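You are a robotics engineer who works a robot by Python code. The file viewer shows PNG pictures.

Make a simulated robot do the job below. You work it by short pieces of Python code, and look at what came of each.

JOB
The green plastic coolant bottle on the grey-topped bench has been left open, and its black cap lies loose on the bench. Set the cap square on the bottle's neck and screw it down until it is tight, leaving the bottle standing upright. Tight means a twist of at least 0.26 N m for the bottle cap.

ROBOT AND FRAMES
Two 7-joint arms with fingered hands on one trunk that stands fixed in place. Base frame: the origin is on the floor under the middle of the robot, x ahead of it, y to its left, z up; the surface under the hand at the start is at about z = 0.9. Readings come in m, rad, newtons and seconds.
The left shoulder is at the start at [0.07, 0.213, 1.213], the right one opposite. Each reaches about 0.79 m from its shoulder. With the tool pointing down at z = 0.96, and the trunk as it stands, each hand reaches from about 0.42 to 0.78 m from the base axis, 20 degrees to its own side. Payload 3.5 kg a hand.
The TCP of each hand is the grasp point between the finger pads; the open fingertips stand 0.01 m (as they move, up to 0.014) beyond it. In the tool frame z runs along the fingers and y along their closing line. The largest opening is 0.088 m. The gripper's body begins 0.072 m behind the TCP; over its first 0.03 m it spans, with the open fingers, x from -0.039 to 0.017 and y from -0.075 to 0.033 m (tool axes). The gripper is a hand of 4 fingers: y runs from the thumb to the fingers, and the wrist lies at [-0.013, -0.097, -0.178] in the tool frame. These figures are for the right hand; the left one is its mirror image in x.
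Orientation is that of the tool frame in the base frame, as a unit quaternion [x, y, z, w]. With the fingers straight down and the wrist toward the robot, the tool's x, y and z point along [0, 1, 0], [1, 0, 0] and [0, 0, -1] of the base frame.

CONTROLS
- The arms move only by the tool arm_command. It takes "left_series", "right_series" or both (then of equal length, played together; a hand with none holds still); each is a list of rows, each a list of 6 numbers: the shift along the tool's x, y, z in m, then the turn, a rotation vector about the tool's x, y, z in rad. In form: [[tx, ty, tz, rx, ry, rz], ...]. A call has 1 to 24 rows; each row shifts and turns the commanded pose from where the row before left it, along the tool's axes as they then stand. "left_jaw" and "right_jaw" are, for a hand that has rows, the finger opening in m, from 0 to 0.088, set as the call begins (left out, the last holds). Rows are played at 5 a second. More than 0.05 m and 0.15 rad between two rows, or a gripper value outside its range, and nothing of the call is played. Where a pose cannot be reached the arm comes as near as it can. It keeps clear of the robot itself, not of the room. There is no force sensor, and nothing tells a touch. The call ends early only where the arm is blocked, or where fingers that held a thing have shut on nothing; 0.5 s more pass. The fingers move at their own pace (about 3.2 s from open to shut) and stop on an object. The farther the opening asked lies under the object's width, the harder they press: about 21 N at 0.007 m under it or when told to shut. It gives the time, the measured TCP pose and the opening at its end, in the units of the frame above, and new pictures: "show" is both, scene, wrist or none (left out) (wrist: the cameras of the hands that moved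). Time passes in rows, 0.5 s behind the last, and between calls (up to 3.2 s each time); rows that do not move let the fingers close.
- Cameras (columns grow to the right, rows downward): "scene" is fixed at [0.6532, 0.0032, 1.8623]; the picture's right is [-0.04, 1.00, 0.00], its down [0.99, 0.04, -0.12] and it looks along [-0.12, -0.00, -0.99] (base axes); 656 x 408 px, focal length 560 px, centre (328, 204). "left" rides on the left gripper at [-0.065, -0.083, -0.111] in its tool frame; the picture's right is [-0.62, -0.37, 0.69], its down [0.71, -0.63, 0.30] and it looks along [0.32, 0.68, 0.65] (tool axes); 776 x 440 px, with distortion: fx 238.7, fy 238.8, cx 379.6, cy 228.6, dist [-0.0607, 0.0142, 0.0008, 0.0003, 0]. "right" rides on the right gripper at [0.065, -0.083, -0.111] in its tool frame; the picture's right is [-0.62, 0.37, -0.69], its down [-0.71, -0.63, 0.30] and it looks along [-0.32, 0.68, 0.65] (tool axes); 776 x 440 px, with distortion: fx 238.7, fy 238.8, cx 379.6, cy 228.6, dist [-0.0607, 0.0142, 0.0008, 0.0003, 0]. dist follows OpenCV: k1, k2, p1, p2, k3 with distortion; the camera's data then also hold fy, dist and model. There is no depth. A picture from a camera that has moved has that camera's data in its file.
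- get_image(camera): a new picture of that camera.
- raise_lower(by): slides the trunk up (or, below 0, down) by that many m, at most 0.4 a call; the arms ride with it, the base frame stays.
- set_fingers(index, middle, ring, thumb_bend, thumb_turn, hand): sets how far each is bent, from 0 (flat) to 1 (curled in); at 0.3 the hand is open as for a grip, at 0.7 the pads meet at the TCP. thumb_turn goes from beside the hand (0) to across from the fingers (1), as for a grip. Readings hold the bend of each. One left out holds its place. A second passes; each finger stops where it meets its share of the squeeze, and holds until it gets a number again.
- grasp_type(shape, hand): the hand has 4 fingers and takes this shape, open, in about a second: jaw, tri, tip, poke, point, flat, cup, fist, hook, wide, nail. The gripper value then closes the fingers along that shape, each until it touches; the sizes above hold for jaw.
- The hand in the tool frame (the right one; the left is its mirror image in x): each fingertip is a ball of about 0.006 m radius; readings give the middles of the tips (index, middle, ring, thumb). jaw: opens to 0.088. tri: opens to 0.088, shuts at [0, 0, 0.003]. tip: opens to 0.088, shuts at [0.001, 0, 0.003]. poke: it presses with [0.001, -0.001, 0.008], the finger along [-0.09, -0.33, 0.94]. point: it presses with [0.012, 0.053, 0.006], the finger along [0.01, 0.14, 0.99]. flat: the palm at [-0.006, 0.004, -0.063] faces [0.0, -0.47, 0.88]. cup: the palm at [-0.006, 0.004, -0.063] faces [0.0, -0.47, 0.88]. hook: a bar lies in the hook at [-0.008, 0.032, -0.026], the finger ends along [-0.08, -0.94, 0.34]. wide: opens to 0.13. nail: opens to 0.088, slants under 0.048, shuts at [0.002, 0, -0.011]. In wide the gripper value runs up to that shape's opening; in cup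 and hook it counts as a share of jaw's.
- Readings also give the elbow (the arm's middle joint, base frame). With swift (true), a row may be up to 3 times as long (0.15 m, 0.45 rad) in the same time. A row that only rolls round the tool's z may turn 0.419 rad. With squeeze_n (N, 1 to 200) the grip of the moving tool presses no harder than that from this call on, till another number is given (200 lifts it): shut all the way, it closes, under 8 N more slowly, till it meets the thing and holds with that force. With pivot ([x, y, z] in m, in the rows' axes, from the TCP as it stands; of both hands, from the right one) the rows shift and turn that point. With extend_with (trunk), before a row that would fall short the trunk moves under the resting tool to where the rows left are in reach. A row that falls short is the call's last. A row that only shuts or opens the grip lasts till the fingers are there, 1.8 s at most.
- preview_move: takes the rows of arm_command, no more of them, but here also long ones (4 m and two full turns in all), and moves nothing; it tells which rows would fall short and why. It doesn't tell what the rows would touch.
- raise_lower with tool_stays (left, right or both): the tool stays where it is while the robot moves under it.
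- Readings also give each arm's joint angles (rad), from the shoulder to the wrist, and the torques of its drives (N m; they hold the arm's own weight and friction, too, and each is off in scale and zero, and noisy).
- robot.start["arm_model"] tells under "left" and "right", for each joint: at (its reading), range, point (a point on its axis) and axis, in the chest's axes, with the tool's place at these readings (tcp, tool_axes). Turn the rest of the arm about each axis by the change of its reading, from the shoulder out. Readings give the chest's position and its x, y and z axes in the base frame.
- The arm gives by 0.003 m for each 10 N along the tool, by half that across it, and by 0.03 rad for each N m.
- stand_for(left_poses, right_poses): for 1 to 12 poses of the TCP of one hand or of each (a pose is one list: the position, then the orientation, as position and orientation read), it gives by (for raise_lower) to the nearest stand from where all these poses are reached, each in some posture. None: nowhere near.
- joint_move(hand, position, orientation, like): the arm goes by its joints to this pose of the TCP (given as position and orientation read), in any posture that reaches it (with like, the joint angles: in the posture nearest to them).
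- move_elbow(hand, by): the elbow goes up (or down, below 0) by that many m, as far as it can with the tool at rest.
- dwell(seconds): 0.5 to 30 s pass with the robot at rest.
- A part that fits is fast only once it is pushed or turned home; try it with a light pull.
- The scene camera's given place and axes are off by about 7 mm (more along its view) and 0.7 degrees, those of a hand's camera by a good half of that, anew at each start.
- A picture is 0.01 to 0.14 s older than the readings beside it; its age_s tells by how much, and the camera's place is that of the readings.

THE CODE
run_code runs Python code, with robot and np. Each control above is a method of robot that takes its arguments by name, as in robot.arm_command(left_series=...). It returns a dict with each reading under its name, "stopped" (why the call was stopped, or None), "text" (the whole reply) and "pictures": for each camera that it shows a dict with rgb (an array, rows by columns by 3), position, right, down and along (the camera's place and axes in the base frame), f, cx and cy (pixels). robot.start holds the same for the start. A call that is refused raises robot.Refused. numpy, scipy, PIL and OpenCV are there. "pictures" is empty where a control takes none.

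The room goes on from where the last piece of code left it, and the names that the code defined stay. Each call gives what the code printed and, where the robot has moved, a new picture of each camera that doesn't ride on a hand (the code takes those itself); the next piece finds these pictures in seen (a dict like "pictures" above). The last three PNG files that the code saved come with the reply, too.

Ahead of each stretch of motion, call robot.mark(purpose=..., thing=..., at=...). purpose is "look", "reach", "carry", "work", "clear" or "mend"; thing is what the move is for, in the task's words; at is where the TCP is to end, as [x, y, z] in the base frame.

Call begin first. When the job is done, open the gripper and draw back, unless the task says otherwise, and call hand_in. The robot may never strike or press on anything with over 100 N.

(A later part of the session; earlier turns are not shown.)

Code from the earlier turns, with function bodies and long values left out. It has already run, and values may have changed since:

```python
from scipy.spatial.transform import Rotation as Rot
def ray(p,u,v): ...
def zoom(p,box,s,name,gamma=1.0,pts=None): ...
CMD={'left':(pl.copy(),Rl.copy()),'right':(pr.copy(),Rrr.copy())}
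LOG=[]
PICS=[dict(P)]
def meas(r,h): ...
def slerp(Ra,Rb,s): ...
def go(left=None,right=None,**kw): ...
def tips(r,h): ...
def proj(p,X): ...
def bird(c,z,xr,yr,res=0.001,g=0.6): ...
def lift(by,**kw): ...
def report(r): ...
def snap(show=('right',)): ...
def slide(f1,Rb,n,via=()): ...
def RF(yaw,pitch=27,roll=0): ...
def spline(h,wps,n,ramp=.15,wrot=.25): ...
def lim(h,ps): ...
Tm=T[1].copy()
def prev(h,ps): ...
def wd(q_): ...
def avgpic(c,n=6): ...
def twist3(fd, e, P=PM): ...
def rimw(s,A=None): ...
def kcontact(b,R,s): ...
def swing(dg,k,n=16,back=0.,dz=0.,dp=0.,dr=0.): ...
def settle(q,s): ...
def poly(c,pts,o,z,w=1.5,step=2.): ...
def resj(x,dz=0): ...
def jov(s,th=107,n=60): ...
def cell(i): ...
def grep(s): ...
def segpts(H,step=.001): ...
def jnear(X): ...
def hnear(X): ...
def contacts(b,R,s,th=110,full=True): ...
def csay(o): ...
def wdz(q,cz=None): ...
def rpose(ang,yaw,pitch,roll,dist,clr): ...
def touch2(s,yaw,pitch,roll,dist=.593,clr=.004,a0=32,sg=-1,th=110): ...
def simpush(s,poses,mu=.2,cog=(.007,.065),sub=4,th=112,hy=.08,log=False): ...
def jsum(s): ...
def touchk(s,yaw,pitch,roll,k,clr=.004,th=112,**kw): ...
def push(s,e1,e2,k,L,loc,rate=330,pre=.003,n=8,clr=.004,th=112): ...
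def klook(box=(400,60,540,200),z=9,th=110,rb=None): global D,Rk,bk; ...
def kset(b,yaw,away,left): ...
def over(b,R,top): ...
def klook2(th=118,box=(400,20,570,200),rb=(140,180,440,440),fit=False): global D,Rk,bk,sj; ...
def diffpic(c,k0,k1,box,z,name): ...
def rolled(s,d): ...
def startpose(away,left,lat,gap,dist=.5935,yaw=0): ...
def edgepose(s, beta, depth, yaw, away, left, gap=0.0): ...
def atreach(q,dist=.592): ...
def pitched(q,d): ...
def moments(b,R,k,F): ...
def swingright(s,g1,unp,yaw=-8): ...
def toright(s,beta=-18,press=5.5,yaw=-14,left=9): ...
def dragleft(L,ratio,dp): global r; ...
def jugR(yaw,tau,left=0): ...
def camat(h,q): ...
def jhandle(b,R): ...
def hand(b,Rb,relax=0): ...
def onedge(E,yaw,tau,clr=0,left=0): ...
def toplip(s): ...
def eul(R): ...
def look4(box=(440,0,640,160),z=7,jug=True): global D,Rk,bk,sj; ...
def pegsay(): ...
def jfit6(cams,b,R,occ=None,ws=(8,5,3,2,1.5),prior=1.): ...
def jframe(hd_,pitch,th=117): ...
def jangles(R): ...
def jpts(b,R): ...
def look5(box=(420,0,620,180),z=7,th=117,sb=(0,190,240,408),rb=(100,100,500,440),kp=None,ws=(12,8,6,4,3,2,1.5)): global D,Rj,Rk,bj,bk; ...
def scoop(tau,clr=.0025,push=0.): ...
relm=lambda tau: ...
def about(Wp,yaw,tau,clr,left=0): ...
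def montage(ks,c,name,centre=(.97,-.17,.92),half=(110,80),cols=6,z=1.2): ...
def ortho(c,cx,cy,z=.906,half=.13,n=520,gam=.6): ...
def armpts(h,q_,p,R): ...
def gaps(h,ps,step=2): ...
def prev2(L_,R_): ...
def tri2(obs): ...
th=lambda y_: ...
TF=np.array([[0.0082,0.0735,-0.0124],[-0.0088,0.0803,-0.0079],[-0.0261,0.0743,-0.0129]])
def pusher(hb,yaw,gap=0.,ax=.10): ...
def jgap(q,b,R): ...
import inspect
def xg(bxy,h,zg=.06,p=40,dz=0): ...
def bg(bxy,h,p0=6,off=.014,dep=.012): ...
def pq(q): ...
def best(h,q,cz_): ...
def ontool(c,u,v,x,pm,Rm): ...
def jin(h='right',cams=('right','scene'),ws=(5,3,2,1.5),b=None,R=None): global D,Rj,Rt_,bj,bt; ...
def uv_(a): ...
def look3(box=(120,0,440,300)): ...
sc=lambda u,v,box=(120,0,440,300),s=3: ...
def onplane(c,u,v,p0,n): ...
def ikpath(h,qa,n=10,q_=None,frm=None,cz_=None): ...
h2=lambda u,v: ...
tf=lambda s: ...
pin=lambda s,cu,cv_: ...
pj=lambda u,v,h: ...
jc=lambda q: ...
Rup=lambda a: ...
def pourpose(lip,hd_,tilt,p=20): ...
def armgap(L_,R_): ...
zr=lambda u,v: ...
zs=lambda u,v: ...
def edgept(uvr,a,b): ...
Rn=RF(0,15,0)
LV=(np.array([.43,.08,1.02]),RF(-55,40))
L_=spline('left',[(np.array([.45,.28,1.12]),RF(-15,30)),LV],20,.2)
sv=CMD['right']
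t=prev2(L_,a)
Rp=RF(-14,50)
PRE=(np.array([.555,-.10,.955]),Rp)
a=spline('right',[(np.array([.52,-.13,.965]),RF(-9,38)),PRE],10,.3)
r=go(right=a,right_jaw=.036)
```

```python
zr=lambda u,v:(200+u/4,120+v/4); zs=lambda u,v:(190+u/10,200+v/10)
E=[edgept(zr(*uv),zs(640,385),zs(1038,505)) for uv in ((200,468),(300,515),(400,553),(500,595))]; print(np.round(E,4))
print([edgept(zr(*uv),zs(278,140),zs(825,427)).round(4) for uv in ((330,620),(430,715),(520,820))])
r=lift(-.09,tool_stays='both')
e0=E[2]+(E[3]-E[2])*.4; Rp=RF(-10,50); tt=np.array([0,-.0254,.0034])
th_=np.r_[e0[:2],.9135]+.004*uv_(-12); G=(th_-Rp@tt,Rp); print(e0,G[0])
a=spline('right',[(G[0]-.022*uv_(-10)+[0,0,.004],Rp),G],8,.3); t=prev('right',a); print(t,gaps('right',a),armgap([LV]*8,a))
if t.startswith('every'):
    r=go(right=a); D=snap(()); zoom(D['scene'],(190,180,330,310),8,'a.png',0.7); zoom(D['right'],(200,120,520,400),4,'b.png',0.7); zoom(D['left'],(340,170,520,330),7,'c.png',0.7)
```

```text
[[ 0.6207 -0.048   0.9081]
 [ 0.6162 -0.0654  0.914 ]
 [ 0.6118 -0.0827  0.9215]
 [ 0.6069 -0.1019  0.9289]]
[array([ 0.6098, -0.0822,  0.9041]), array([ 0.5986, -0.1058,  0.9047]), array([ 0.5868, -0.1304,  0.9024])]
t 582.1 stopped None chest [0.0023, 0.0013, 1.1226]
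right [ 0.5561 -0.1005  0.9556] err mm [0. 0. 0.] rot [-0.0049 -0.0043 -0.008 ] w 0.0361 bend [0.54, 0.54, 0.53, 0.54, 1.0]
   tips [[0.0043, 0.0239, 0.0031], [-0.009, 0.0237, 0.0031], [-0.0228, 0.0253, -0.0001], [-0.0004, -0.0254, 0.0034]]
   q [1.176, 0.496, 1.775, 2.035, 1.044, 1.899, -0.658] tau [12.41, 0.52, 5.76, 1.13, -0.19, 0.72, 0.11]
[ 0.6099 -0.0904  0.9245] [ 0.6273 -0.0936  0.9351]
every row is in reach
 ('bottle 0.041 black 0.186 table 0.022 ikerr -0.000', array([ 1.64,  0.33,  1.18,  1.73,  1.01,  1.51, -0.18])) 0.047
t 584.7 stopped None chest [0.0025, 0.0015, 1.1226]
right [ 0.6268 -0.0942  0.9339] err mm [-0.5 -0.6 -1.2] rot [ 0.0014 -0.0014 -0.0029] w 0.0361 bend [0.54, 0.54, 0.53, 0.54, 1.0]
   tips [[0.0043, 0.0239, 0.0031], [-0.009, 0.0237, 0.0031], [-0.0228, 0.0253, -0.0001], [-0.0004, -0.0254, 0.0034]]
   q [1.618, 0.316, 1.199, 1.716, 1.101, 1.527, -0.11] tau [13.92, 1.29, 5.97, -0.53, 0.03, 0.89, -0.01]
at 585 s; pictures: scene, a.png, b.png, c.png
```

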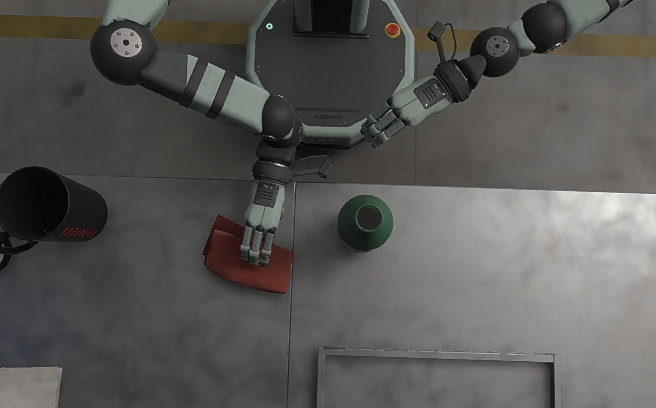

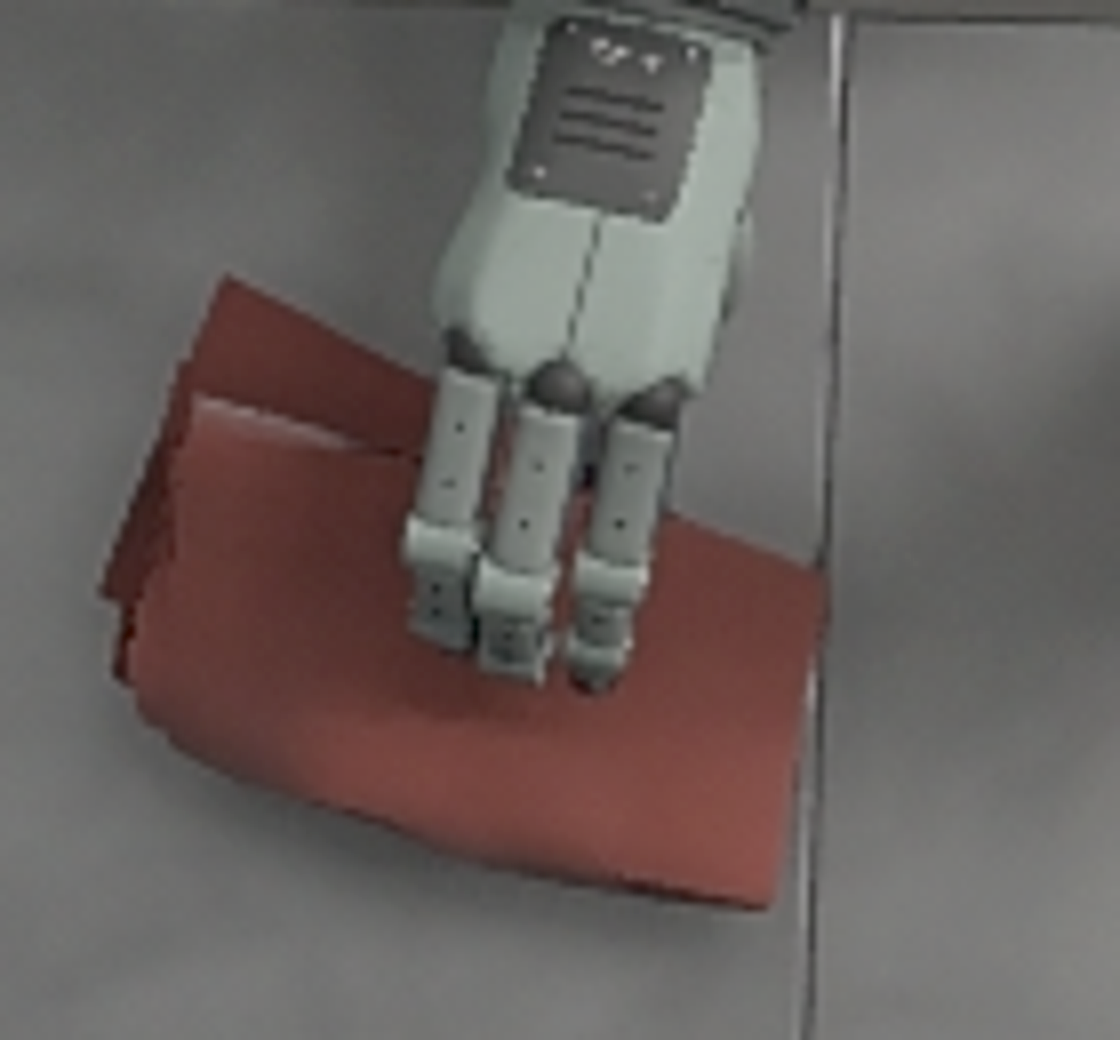

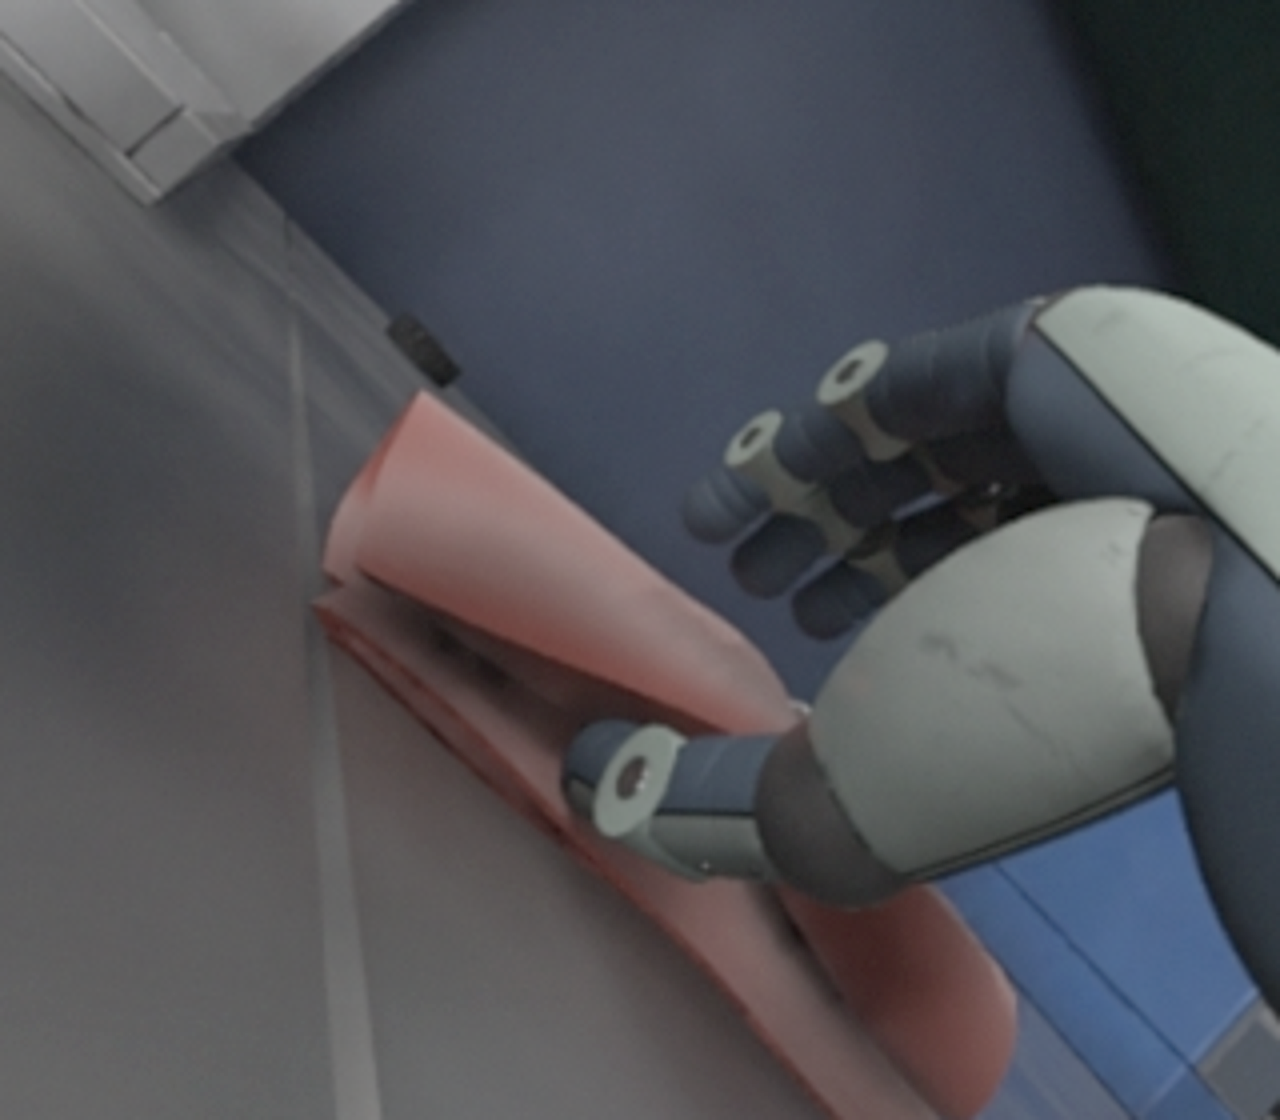

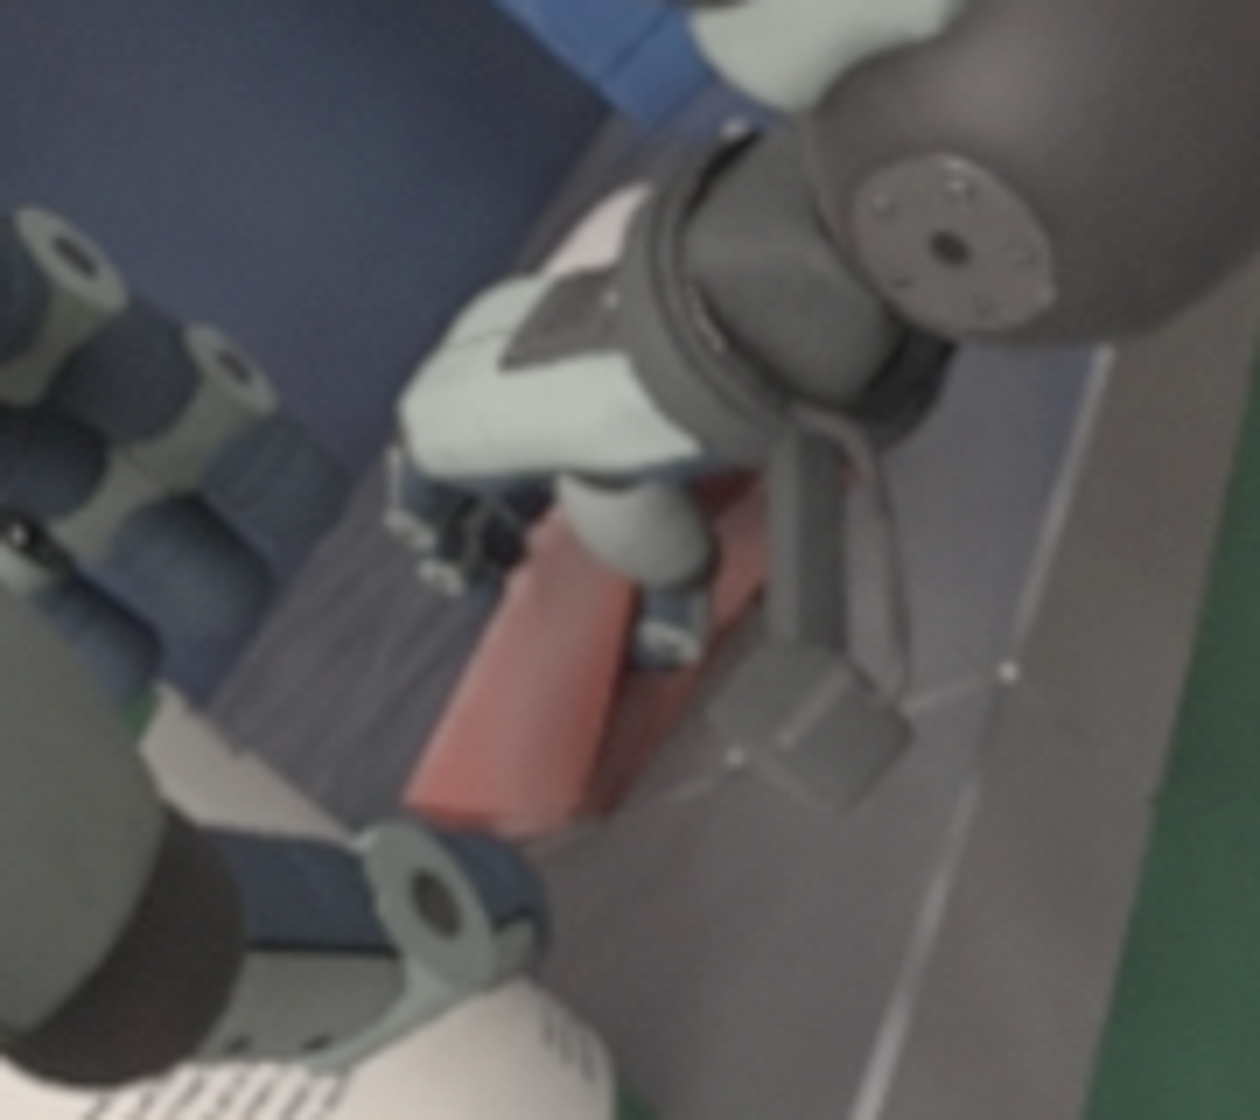

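```python
r=go(right=[G],right_jaw=0.,squeeze_n=10)
a=spline('right',[(G[0]+[.012,-.008,.07],RF(0,45)),(np.array([.63,-.125,1.075]),RF(25,40)),(np.array([.60,-.14,1.085]),RF(60,35))],16,.2,.15); t=prev('right',a); print(lim('right',a),t,gaps('right',a))
if t.startswith('every'):
    r=go(right=a); D=snap(()); zoom(D['scene'],(130,100,370,330),5,'a.png',0.7); zoom(D['right'],(0,0,776,440),2,'b.png',0.7); zoom(D['left'],(300,80,580,330),5,'c.png',0.7)
```

```text
t 587.1 stopped None chest [0.0025, 0.0015, 1.1226]
right [ 0.6269 -0.0942  0.9343] err mm [-0.4 -0.6 -0.8] rot [ 0.0014 -0.0014 -0.0029] w 0.0 bend [0.67, 0.7, 0.71, 0.7, 1.0]
   tips [[0.0028, 0.0043, 0.0041], [-0.0105, 0.0039, 0.005], [-0.024, -0.0001, 0.0013], [-0.0012, -0.0096, 0.0041]]
   q [1.618, 0.316, 1.199, 1.716, 1.101, 1.527, -0.11] tau [14.15, 0.74, 6.08, -0.52, -0.02, 0.75, 0.05]
(np.float64(0.023), np.float64(0.127)) every row is in reach
 ('bottle 0.041 black 0.098 table 0.026 ikerr -0.000', array([ 2.28,  0.78,  0.61,  1.54, -0.3 , -0.51, -1.18]))
t 591.0 stopped None chest [0.0031, -0.0008, 1.1222]
right [ 0.5985 -0.1402  1.0831] err mm [-1.5 -0.2 -1.9] rot [0.0021 0.0032 0.0007] w 0.0 bend [0.67, 0.7, 0.72, 0.7, 1.0]
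   tips [[0.0028, 0.0043, 0.0041], [-0.0087, 0.0034, 0.0049], [-0.0227, -0.0003, 0.0011], [0.0018, -0.0102, 0.0041]]
   q [2.37, 0.606, 0.267, 1.52, -0.672, -0.429, -0.97] tau [13.4, -3.03, 4.74, -3.68, -1.01, 0.57, -0.01]
at 592 s; pictures: scene, a.png, b.png, c.png
```

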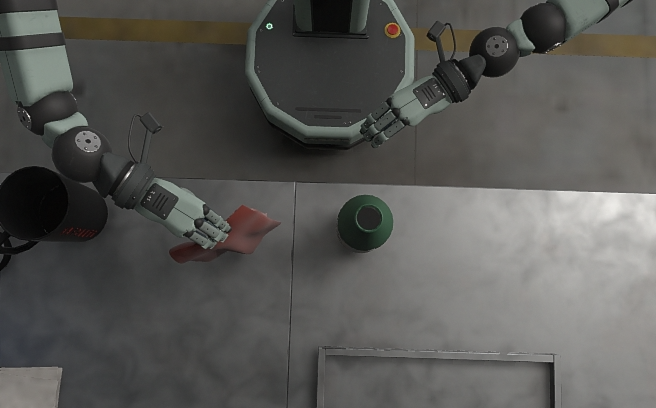

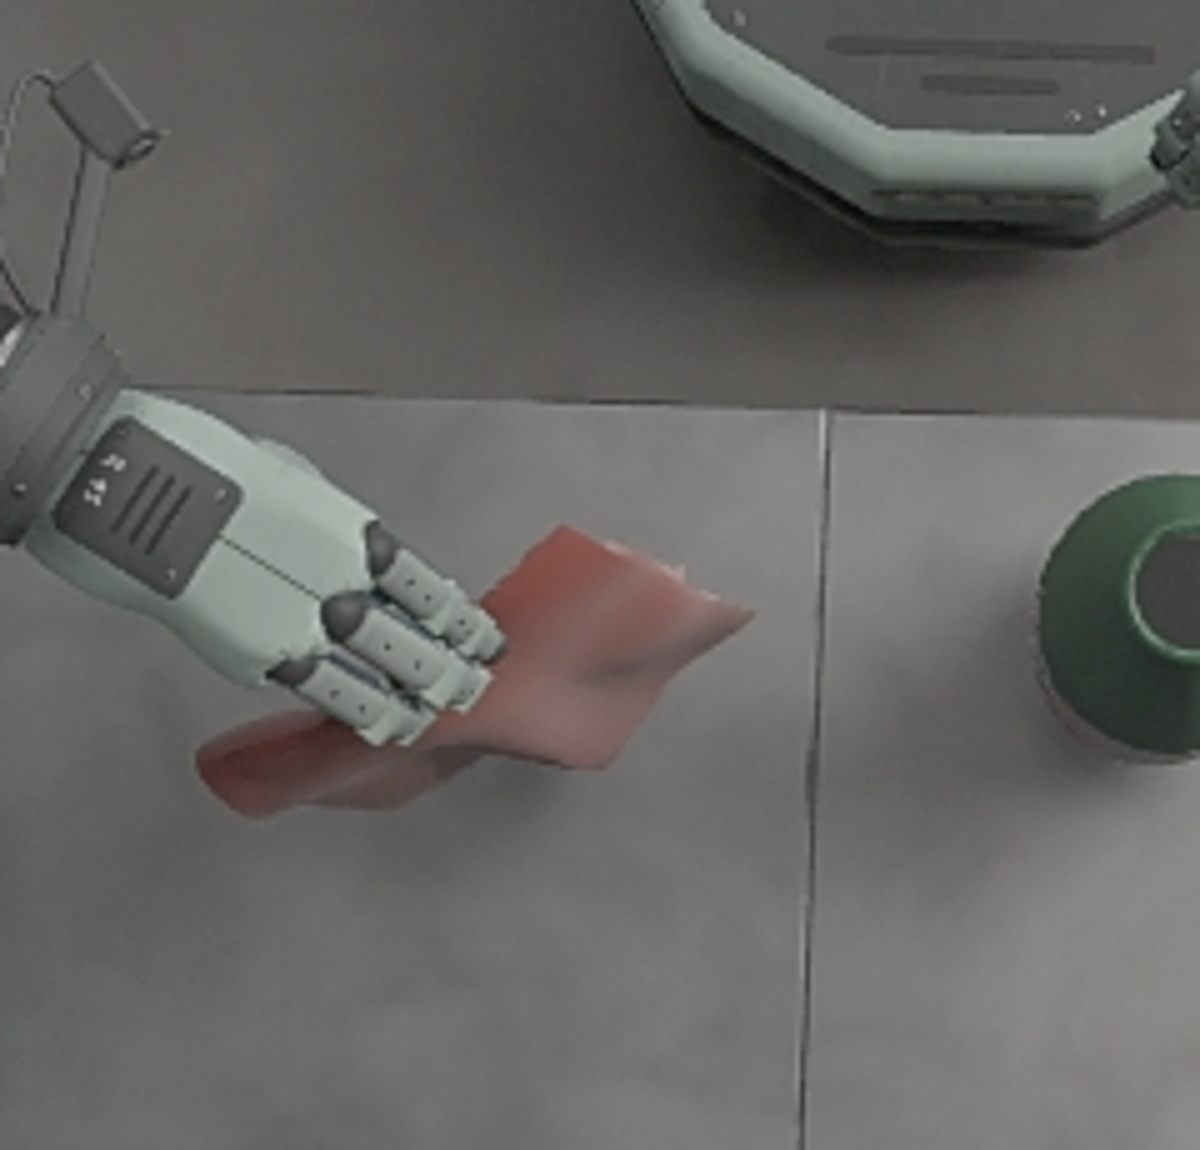

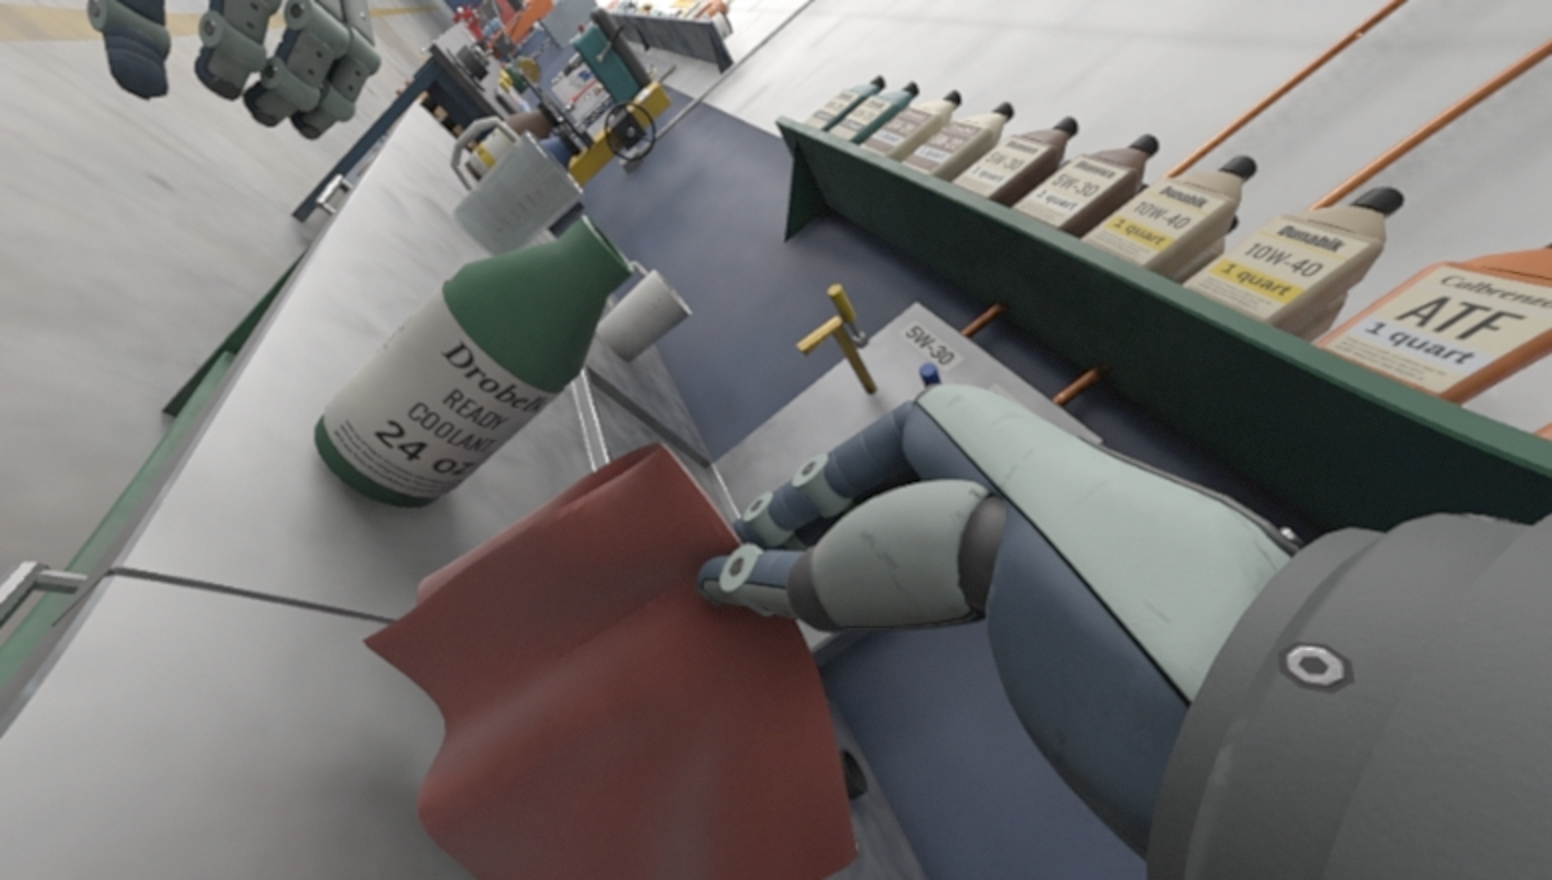

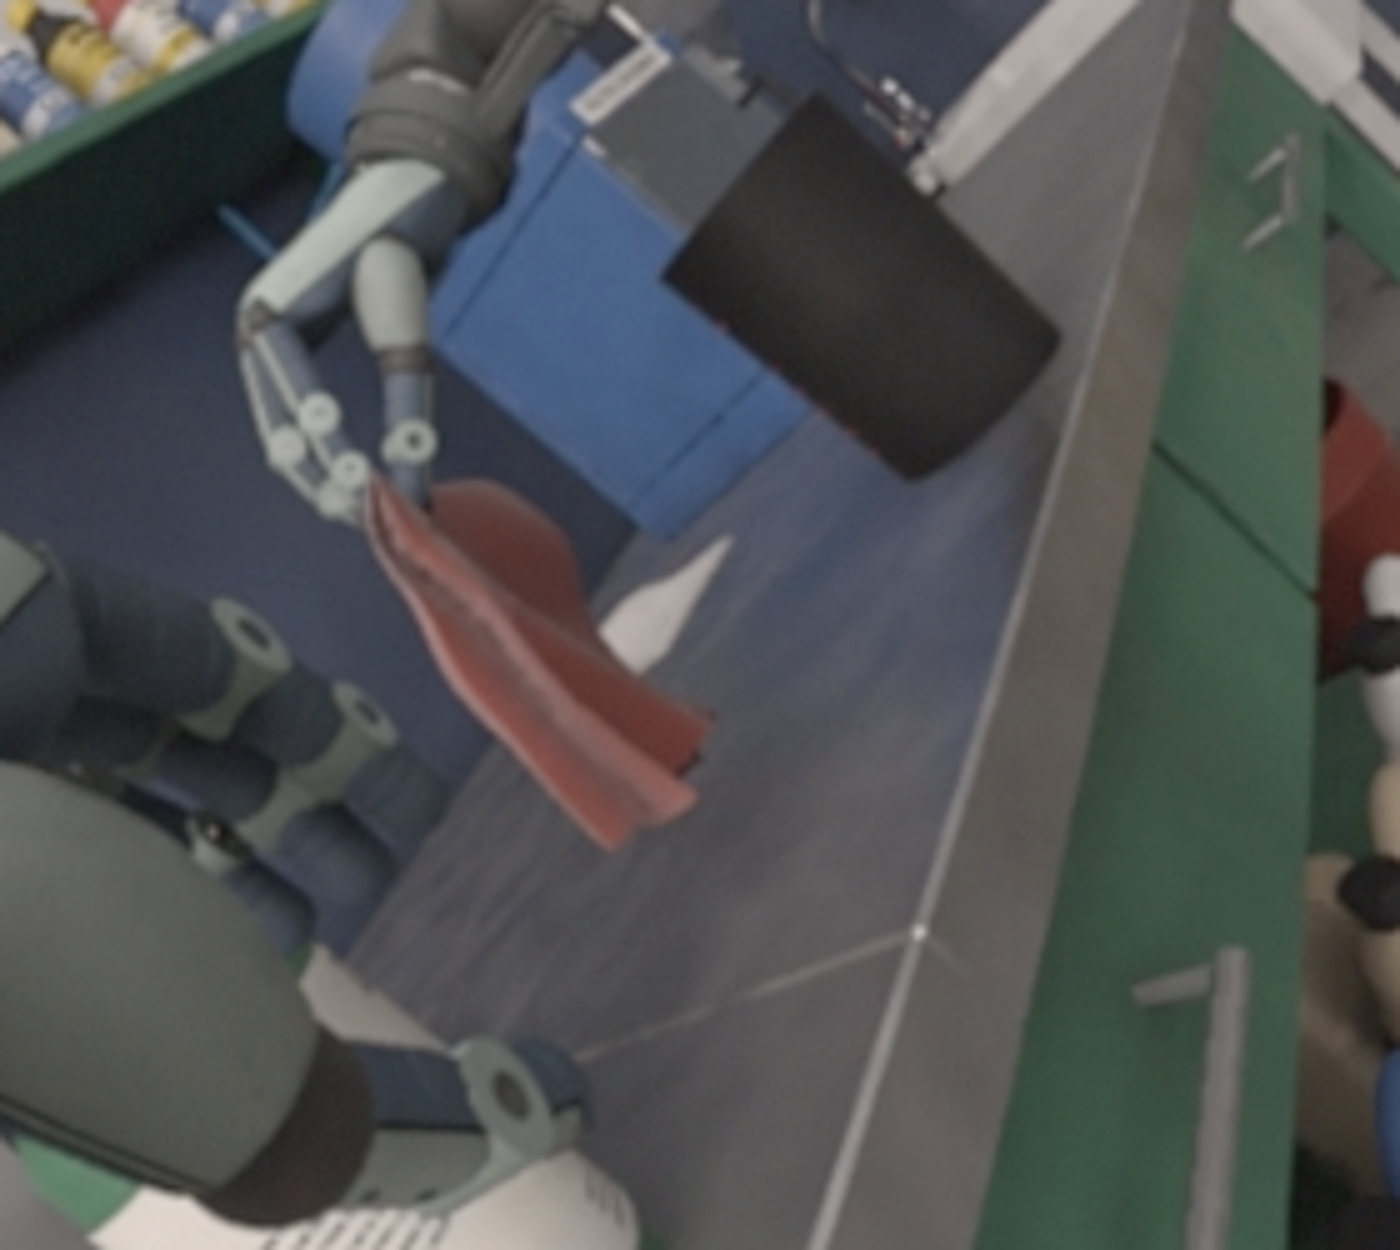

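```python
zs=lambda u,v:(130+u/5,100+v/5); zl=lambda u,v:(300+u/5,80+v/5)
pm,Rm=meas(LOG[-1],'right')
PT={}
for k,o in dict(B=[(D['left'],zl(612,848)),(D['scene'],zs(755,613))],A=[(D['left'],zl(697,795)),(D['scene'],zs(683,568)),(D['right'],h2(363,642))],C=[(D['left'],zl(376,478)),(D['scene'],zs(562,526)),(D['right'],h2(661,444))],Bm=[(D['left'],zl(452,683)),(D['scene'],zs(675,582))],ridge=[(D['left'],zl(712,715)),(D['scene'],zs(600,768))]).items():
    q,e=tri2(o); PT[k]=(q-pm)@Rm; print(k,q,e)
print(proj(D['right'],(pm+Rm@PT['B'])[None])*2)
def Lside(a,down=0,roll=0):
    z=uv_(a); x=np.array([0,0,-1.]); R=np.array([x,np.cross(z,x),z]).T
    return Rot.from_rotvec(np.radians(down)*uv_(a+90)).as_matrix()@Rot.from_rotvec(np.radians(roll)*z).as_matrix()@R
print(Lside(-30),Lside(-30,0,90),RF(-30,90))
```

```text
B [ 0.5773 -0.0681  0.955 ] [np.float64(0.7), np.float64(0.7)]
A [ 0.5616 -0.0929  0.9449] [np.float64(1.0), np.float64(1.2), np.float64(0.9)]
C [ 0.565  -0.1117  1.0846] [np.float64(0.5), np.float64(1.1), np.float64(1.2)]
Bm [ 0.5775 -0.0834  1.0255] [np.float64(4.0), np.float64(4.0)]
ridge [ 0.6102 -0.1374  0.9384] [np.float64(27.4), np.float64(27.4)]
[[426.1826 584.6491]]
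[[ 0.     0.5    0.866]
 [ 0.     0.866 -0.5  ]
 [-1.     0.     0.   ]] [[ 0.5    0.     0.866]
 [ 0.866  0.    -0.5  ]
 [-0.     1.    -0.   ]] [[ 0.5    0.     0.866]
 [ 0.866 -0.    -0.5  ]
 [ 0.     1.    -0.   ]]
at 592 s; pictures: none, as the robot has not moved
```

```python
SHOW=['left','right']
Rr=RF(40,35); Bc=np.array([.565,-.125,.985]); Pr=Bc-Rr@PT['B']
Rl=Lside(-60,15); Gl=Bc+.016*uv_(-66)+[0,0,.02]+.009*uv_(26)
R_=spline('right',[(Pr,Rr)],16,.3); L_=spline('left',[(np.array([.46,-.01,1.02]),slerp(CMD['left'][1],Rl,.65)),(Gl-.05*Rl[:,2],Rl)],16,.2)
print(lim('left',L_),gaps('left',L_),gaps('right',R_),armgap(L_,R_)); t=prev2(L_,R_); print(t[:150])
if t.startswith('every') and lim('left',L_)[1]<.15:
    robot.mark(purpose='mend',thing='red rag, to unfold it',at=list(map(float,Gl)))
    r=go(left=L_,right=R_,left_jaw=.03); D=snap(()); zoom(D['scene'],(130,100,370,330),5,'a.png',0.7); zoom(D['right'],(0,0,776,440),2,'b.png',0.7); zoom(D['left'],(0,0,776,440),2,'c.png',0.7)
```

```text
(np.float64(0.032), np.float64(0.131)) ('bottle 0.029 black 0.300 table 0.092 ikerr -0.000', array([ 1.16,  0.39,  1.74,  1.95, -0.15,  1.17, -0.57])) ('bottle 0.180 black 0.096 table 0.209 ikerr -0.000', array([ 2.8 ,  0.68,  0.02,  1.92, -0.45, -0.12, -0.96])) 0.057
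every row is in reach
left fingertips at the last pose, as now bent (base frame): [[0.578, -0.087, 1.022], [0.576, -0.083, 1.008], [0.573, -0.077, 0.9
t 595.9 stopped None chest [0.0027, -0.0012, 1.1217]
left [ 0.5558 -0.094   1.018 ] err mm [ 0.4 -0.2  0.1] rot [-0.0009 -0.0011  0.0018] w 0.0309 bend [0.56, 0.56, 0.56, 0.56, 1.0]
   tips [[-0.0046, 0.0202, 0.0031], [0.0086, 0.0211, 0.0026], [0.0229, 0.0219, -0.0001], [0.0002, -0.0222, 0.0019]]
   q [1.255, 0.398, 1.649, 1.951, -0.093, 1.176, -0.417] tau [11.44, -0.52, 7.01, 1.1, -1.02, -0.18, 0.08]
right [ 0.5583 -0.1982  1.1126] err mm [-1.6  1.4 -0.7] rot [-0.0064  0.0031 -0.0002] w 0.0 bend [0.67, 0.7, 0.72, 0.7, 1.0]
   tips [[0.0028, 0.0043, 0.0041], [-0.0087, 0.0034, 0.0049], [-0.0227, -0.0003, 0.0011], [0.0001, -0.01, 0.0038]]
   q [2.805, 0.674, 0.012, 1.929, -0.452, -0.119, -0.963] tau [8.74, -5.21, 4.72, -3.7, -1.03, 0.53, 0.04]
at 596 s; pictures: scene, a.png, b.png, c.png
```

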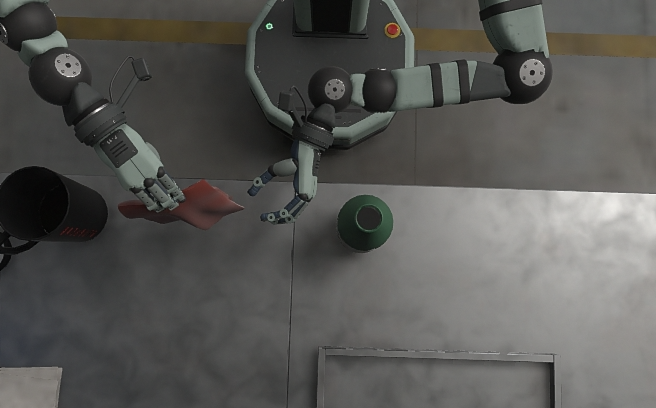

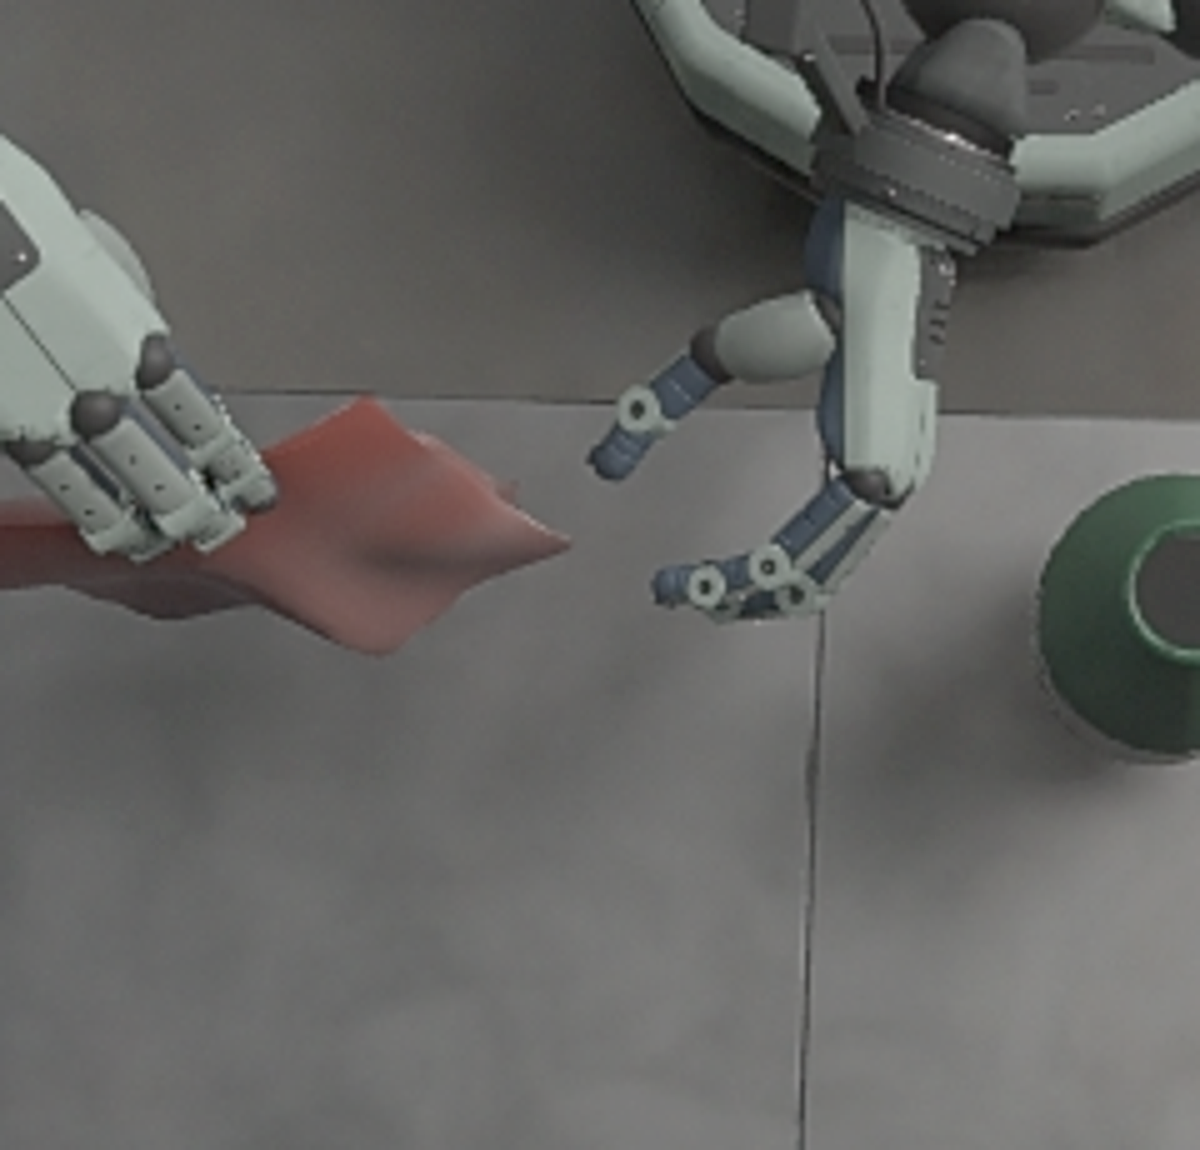

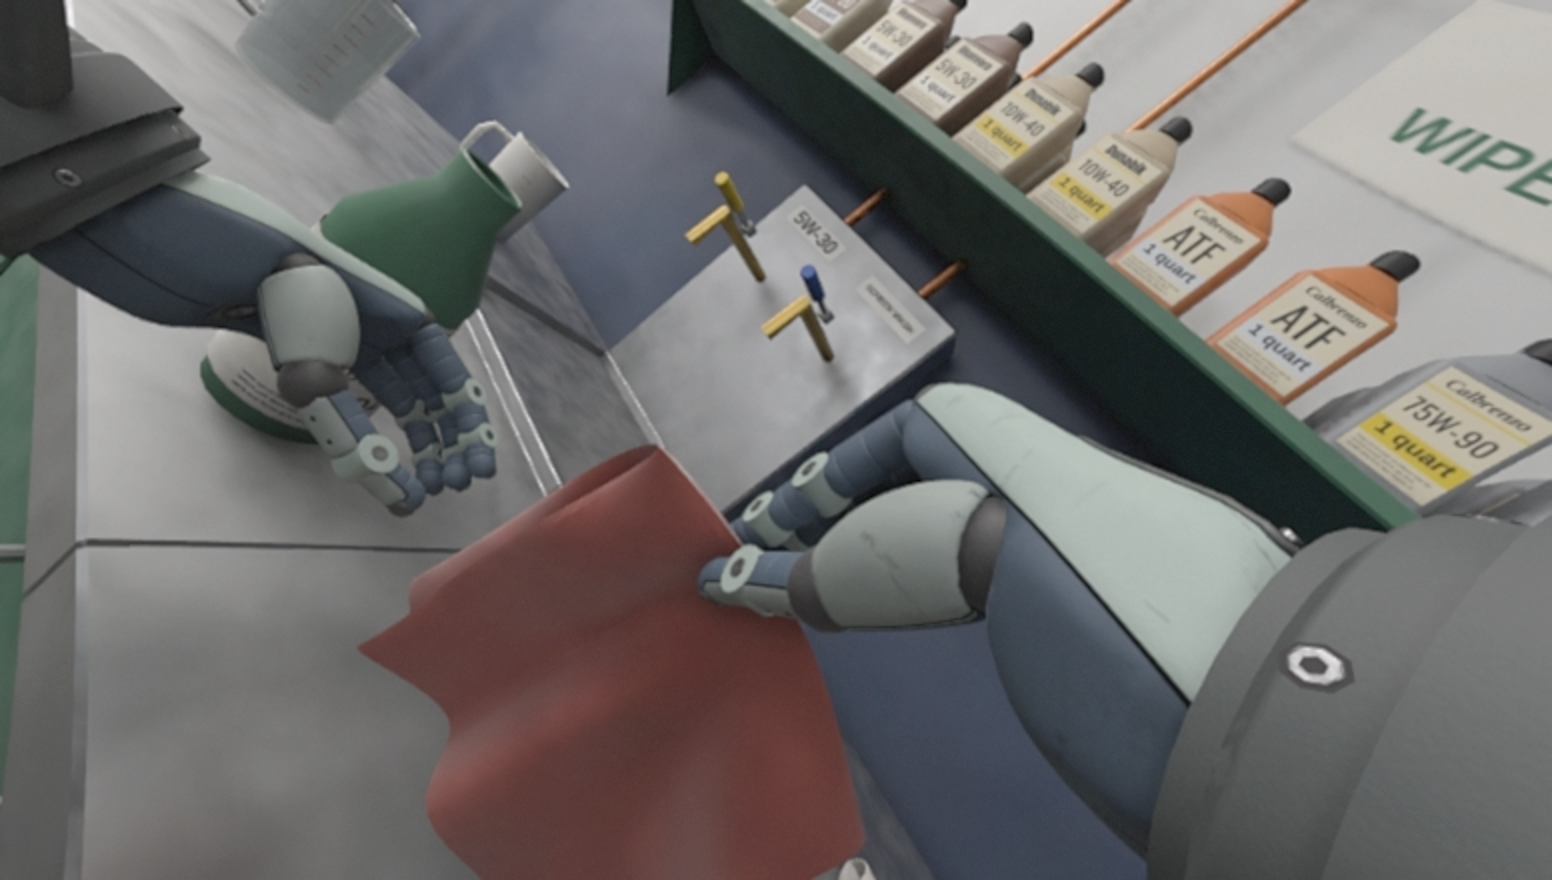

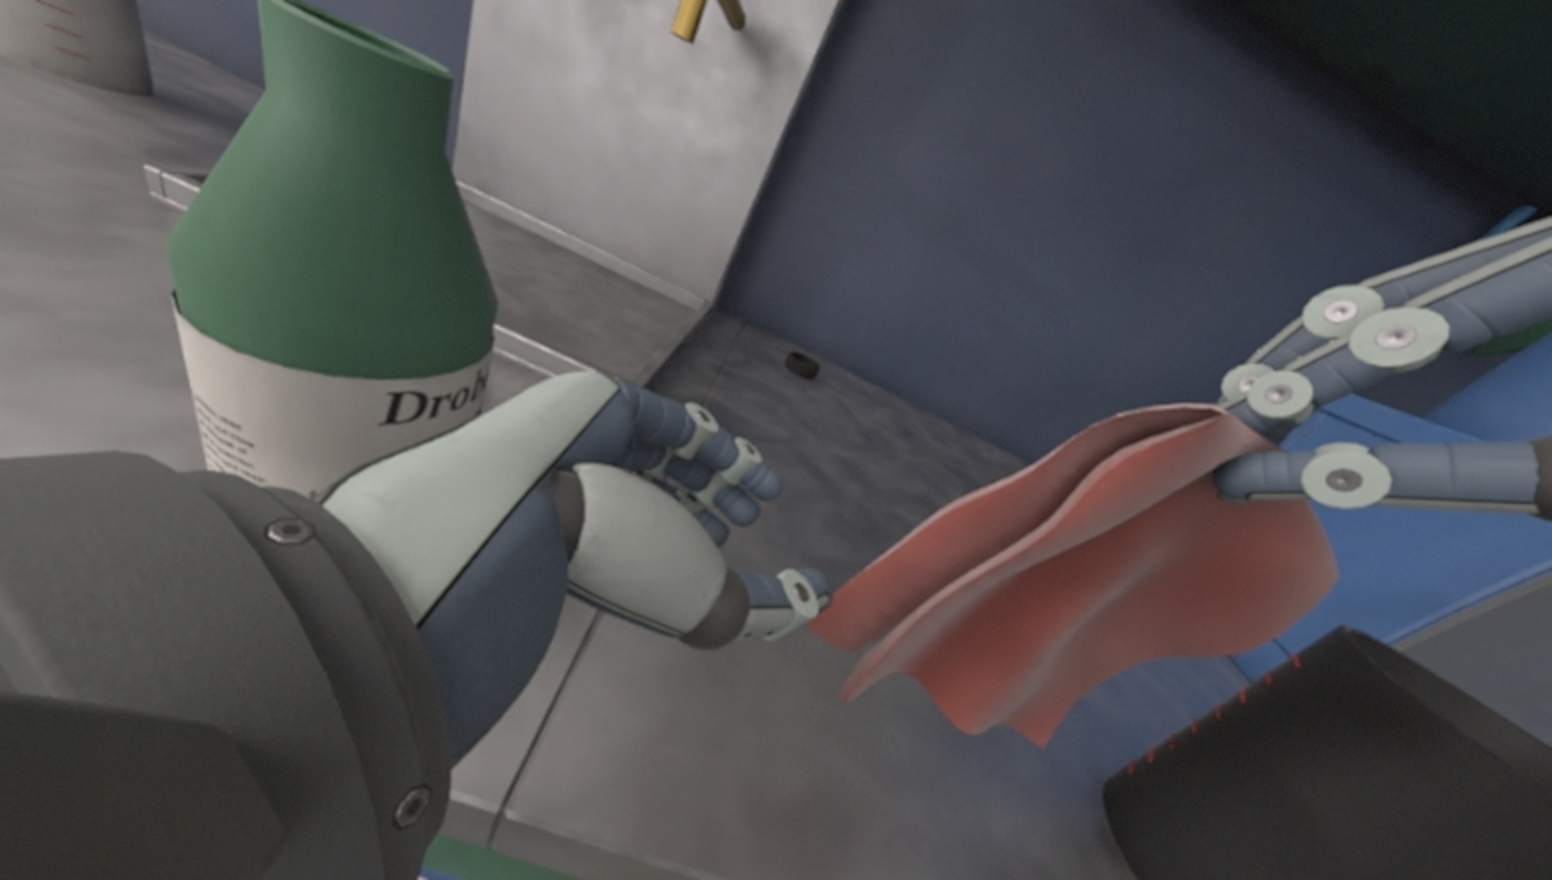

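```python
B_,e=tri2([(D['left'],h2(808,622)),(D['scene'],zs(572,543))]); print('B',B_,e)
A_,e=tri2([(D['left'],h2(842,702)),(D['scene'],zs(517,483)),(D['right'],h2(358,649))]); print('A',A_,e)
def edgept2(c,uv,a,b):
    o,w1_=ray(D['scene'],*a); _,w2_=ray(D['scene'],*b); return onplane(c,*uv,o,np.cross(w1_,w2_))
for uv in ((845,588),(885,555),(940,514)): print('Bc',edgept2(D['left'],h2(*uv),zs(572,543),zs(503,503)))
for uv in ((870,660),(905,625),(950,590)):
    o,w1_=ray(D['right'],*h2(358,649)); _,w2_=ray(D['right'],*h2(540,517)); print('Ac',onplane(D['left'],*h2(*uv),o,np.cross(w1_,w2_)))
print('Bbottom',edgept2(D['left'],h2(855,655),zs(572,543),zs(470,590)))
print(tips(LOG[-1],'left'))
zoom(avgpic('left'),(380,230,540,380),7,'c.png',0.8)
```

```text
B [ 0.5598 -0.1247  0.9849] [np.float64(0.7), np.float64(0.7)]
A [ 0.5393 -0.1453  0.9723] [np.float64(1.6), np.float64(0.9), np.float64(1.7)]
Bc [ 0.5586 -0.1279  1.0081]
Bc [ 0.5575 -0.131   1.0288]
Bc [ 0.5557 -0.1357  1.0521]
Ac [ 0.5431 -0.1442  0.9958]
Ac [ 0.544  -0.1452  1.0157]
Ac [ 0.543  -0.1474  1.0364]
Bbottom [ 0.5748 -0.1611  0.9618]
[[ 0.5754 -0.0875  1.0217]
 [ 0.5742 -0.0837  1.009 ]
 [ 0.5717 -0.0778  0.9959]
 [ 0.5375 -0.1067  1.0173]]
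at 596 s; pictures: c.png
```

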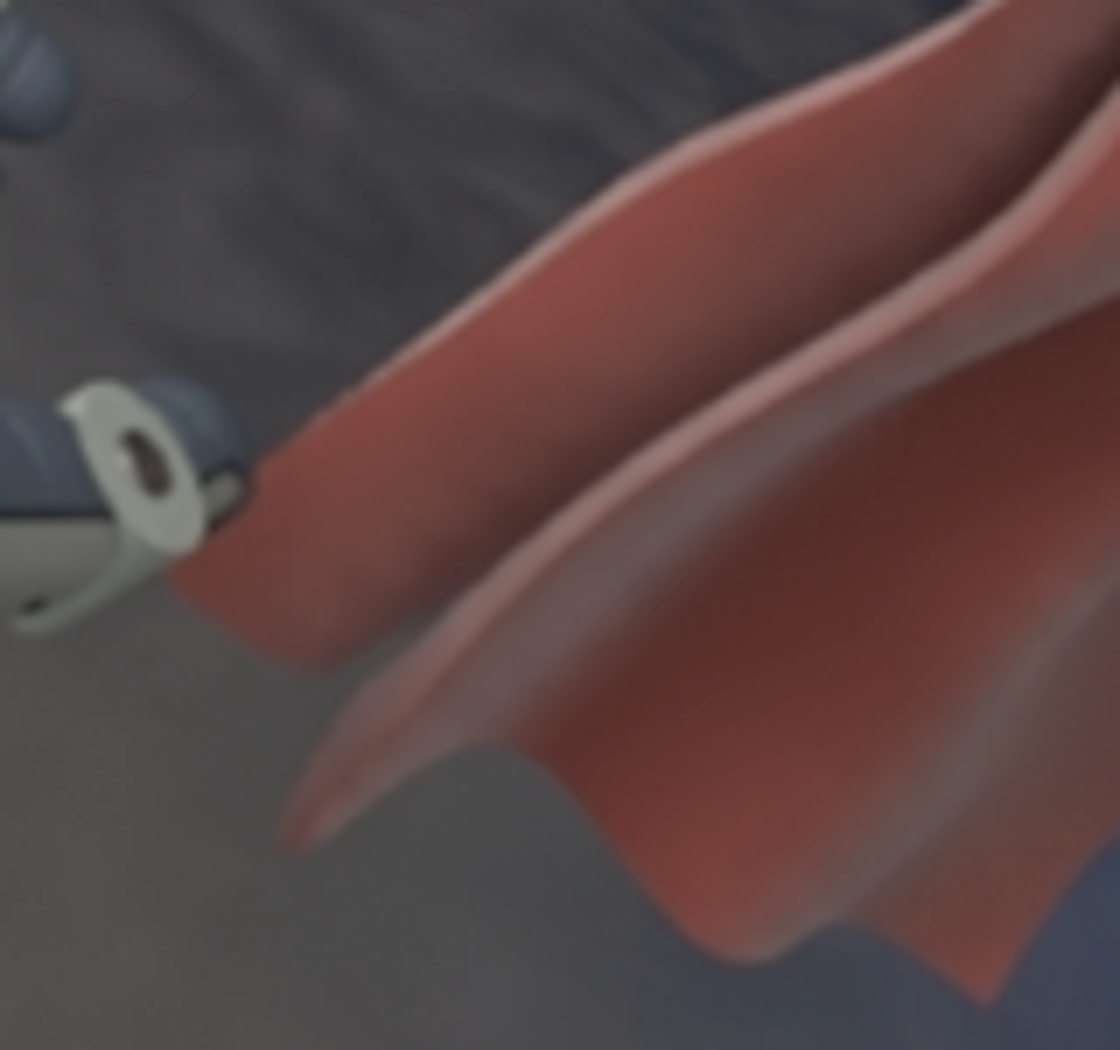

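```python
import inspect, time
D=snap(('left','right')); zoom(PICS[-1]['scene'],(0,0,656,408),2,'scene.png',0.8);
```

```text
at 596 s; pictures: left.png, right.png, scene.png
```

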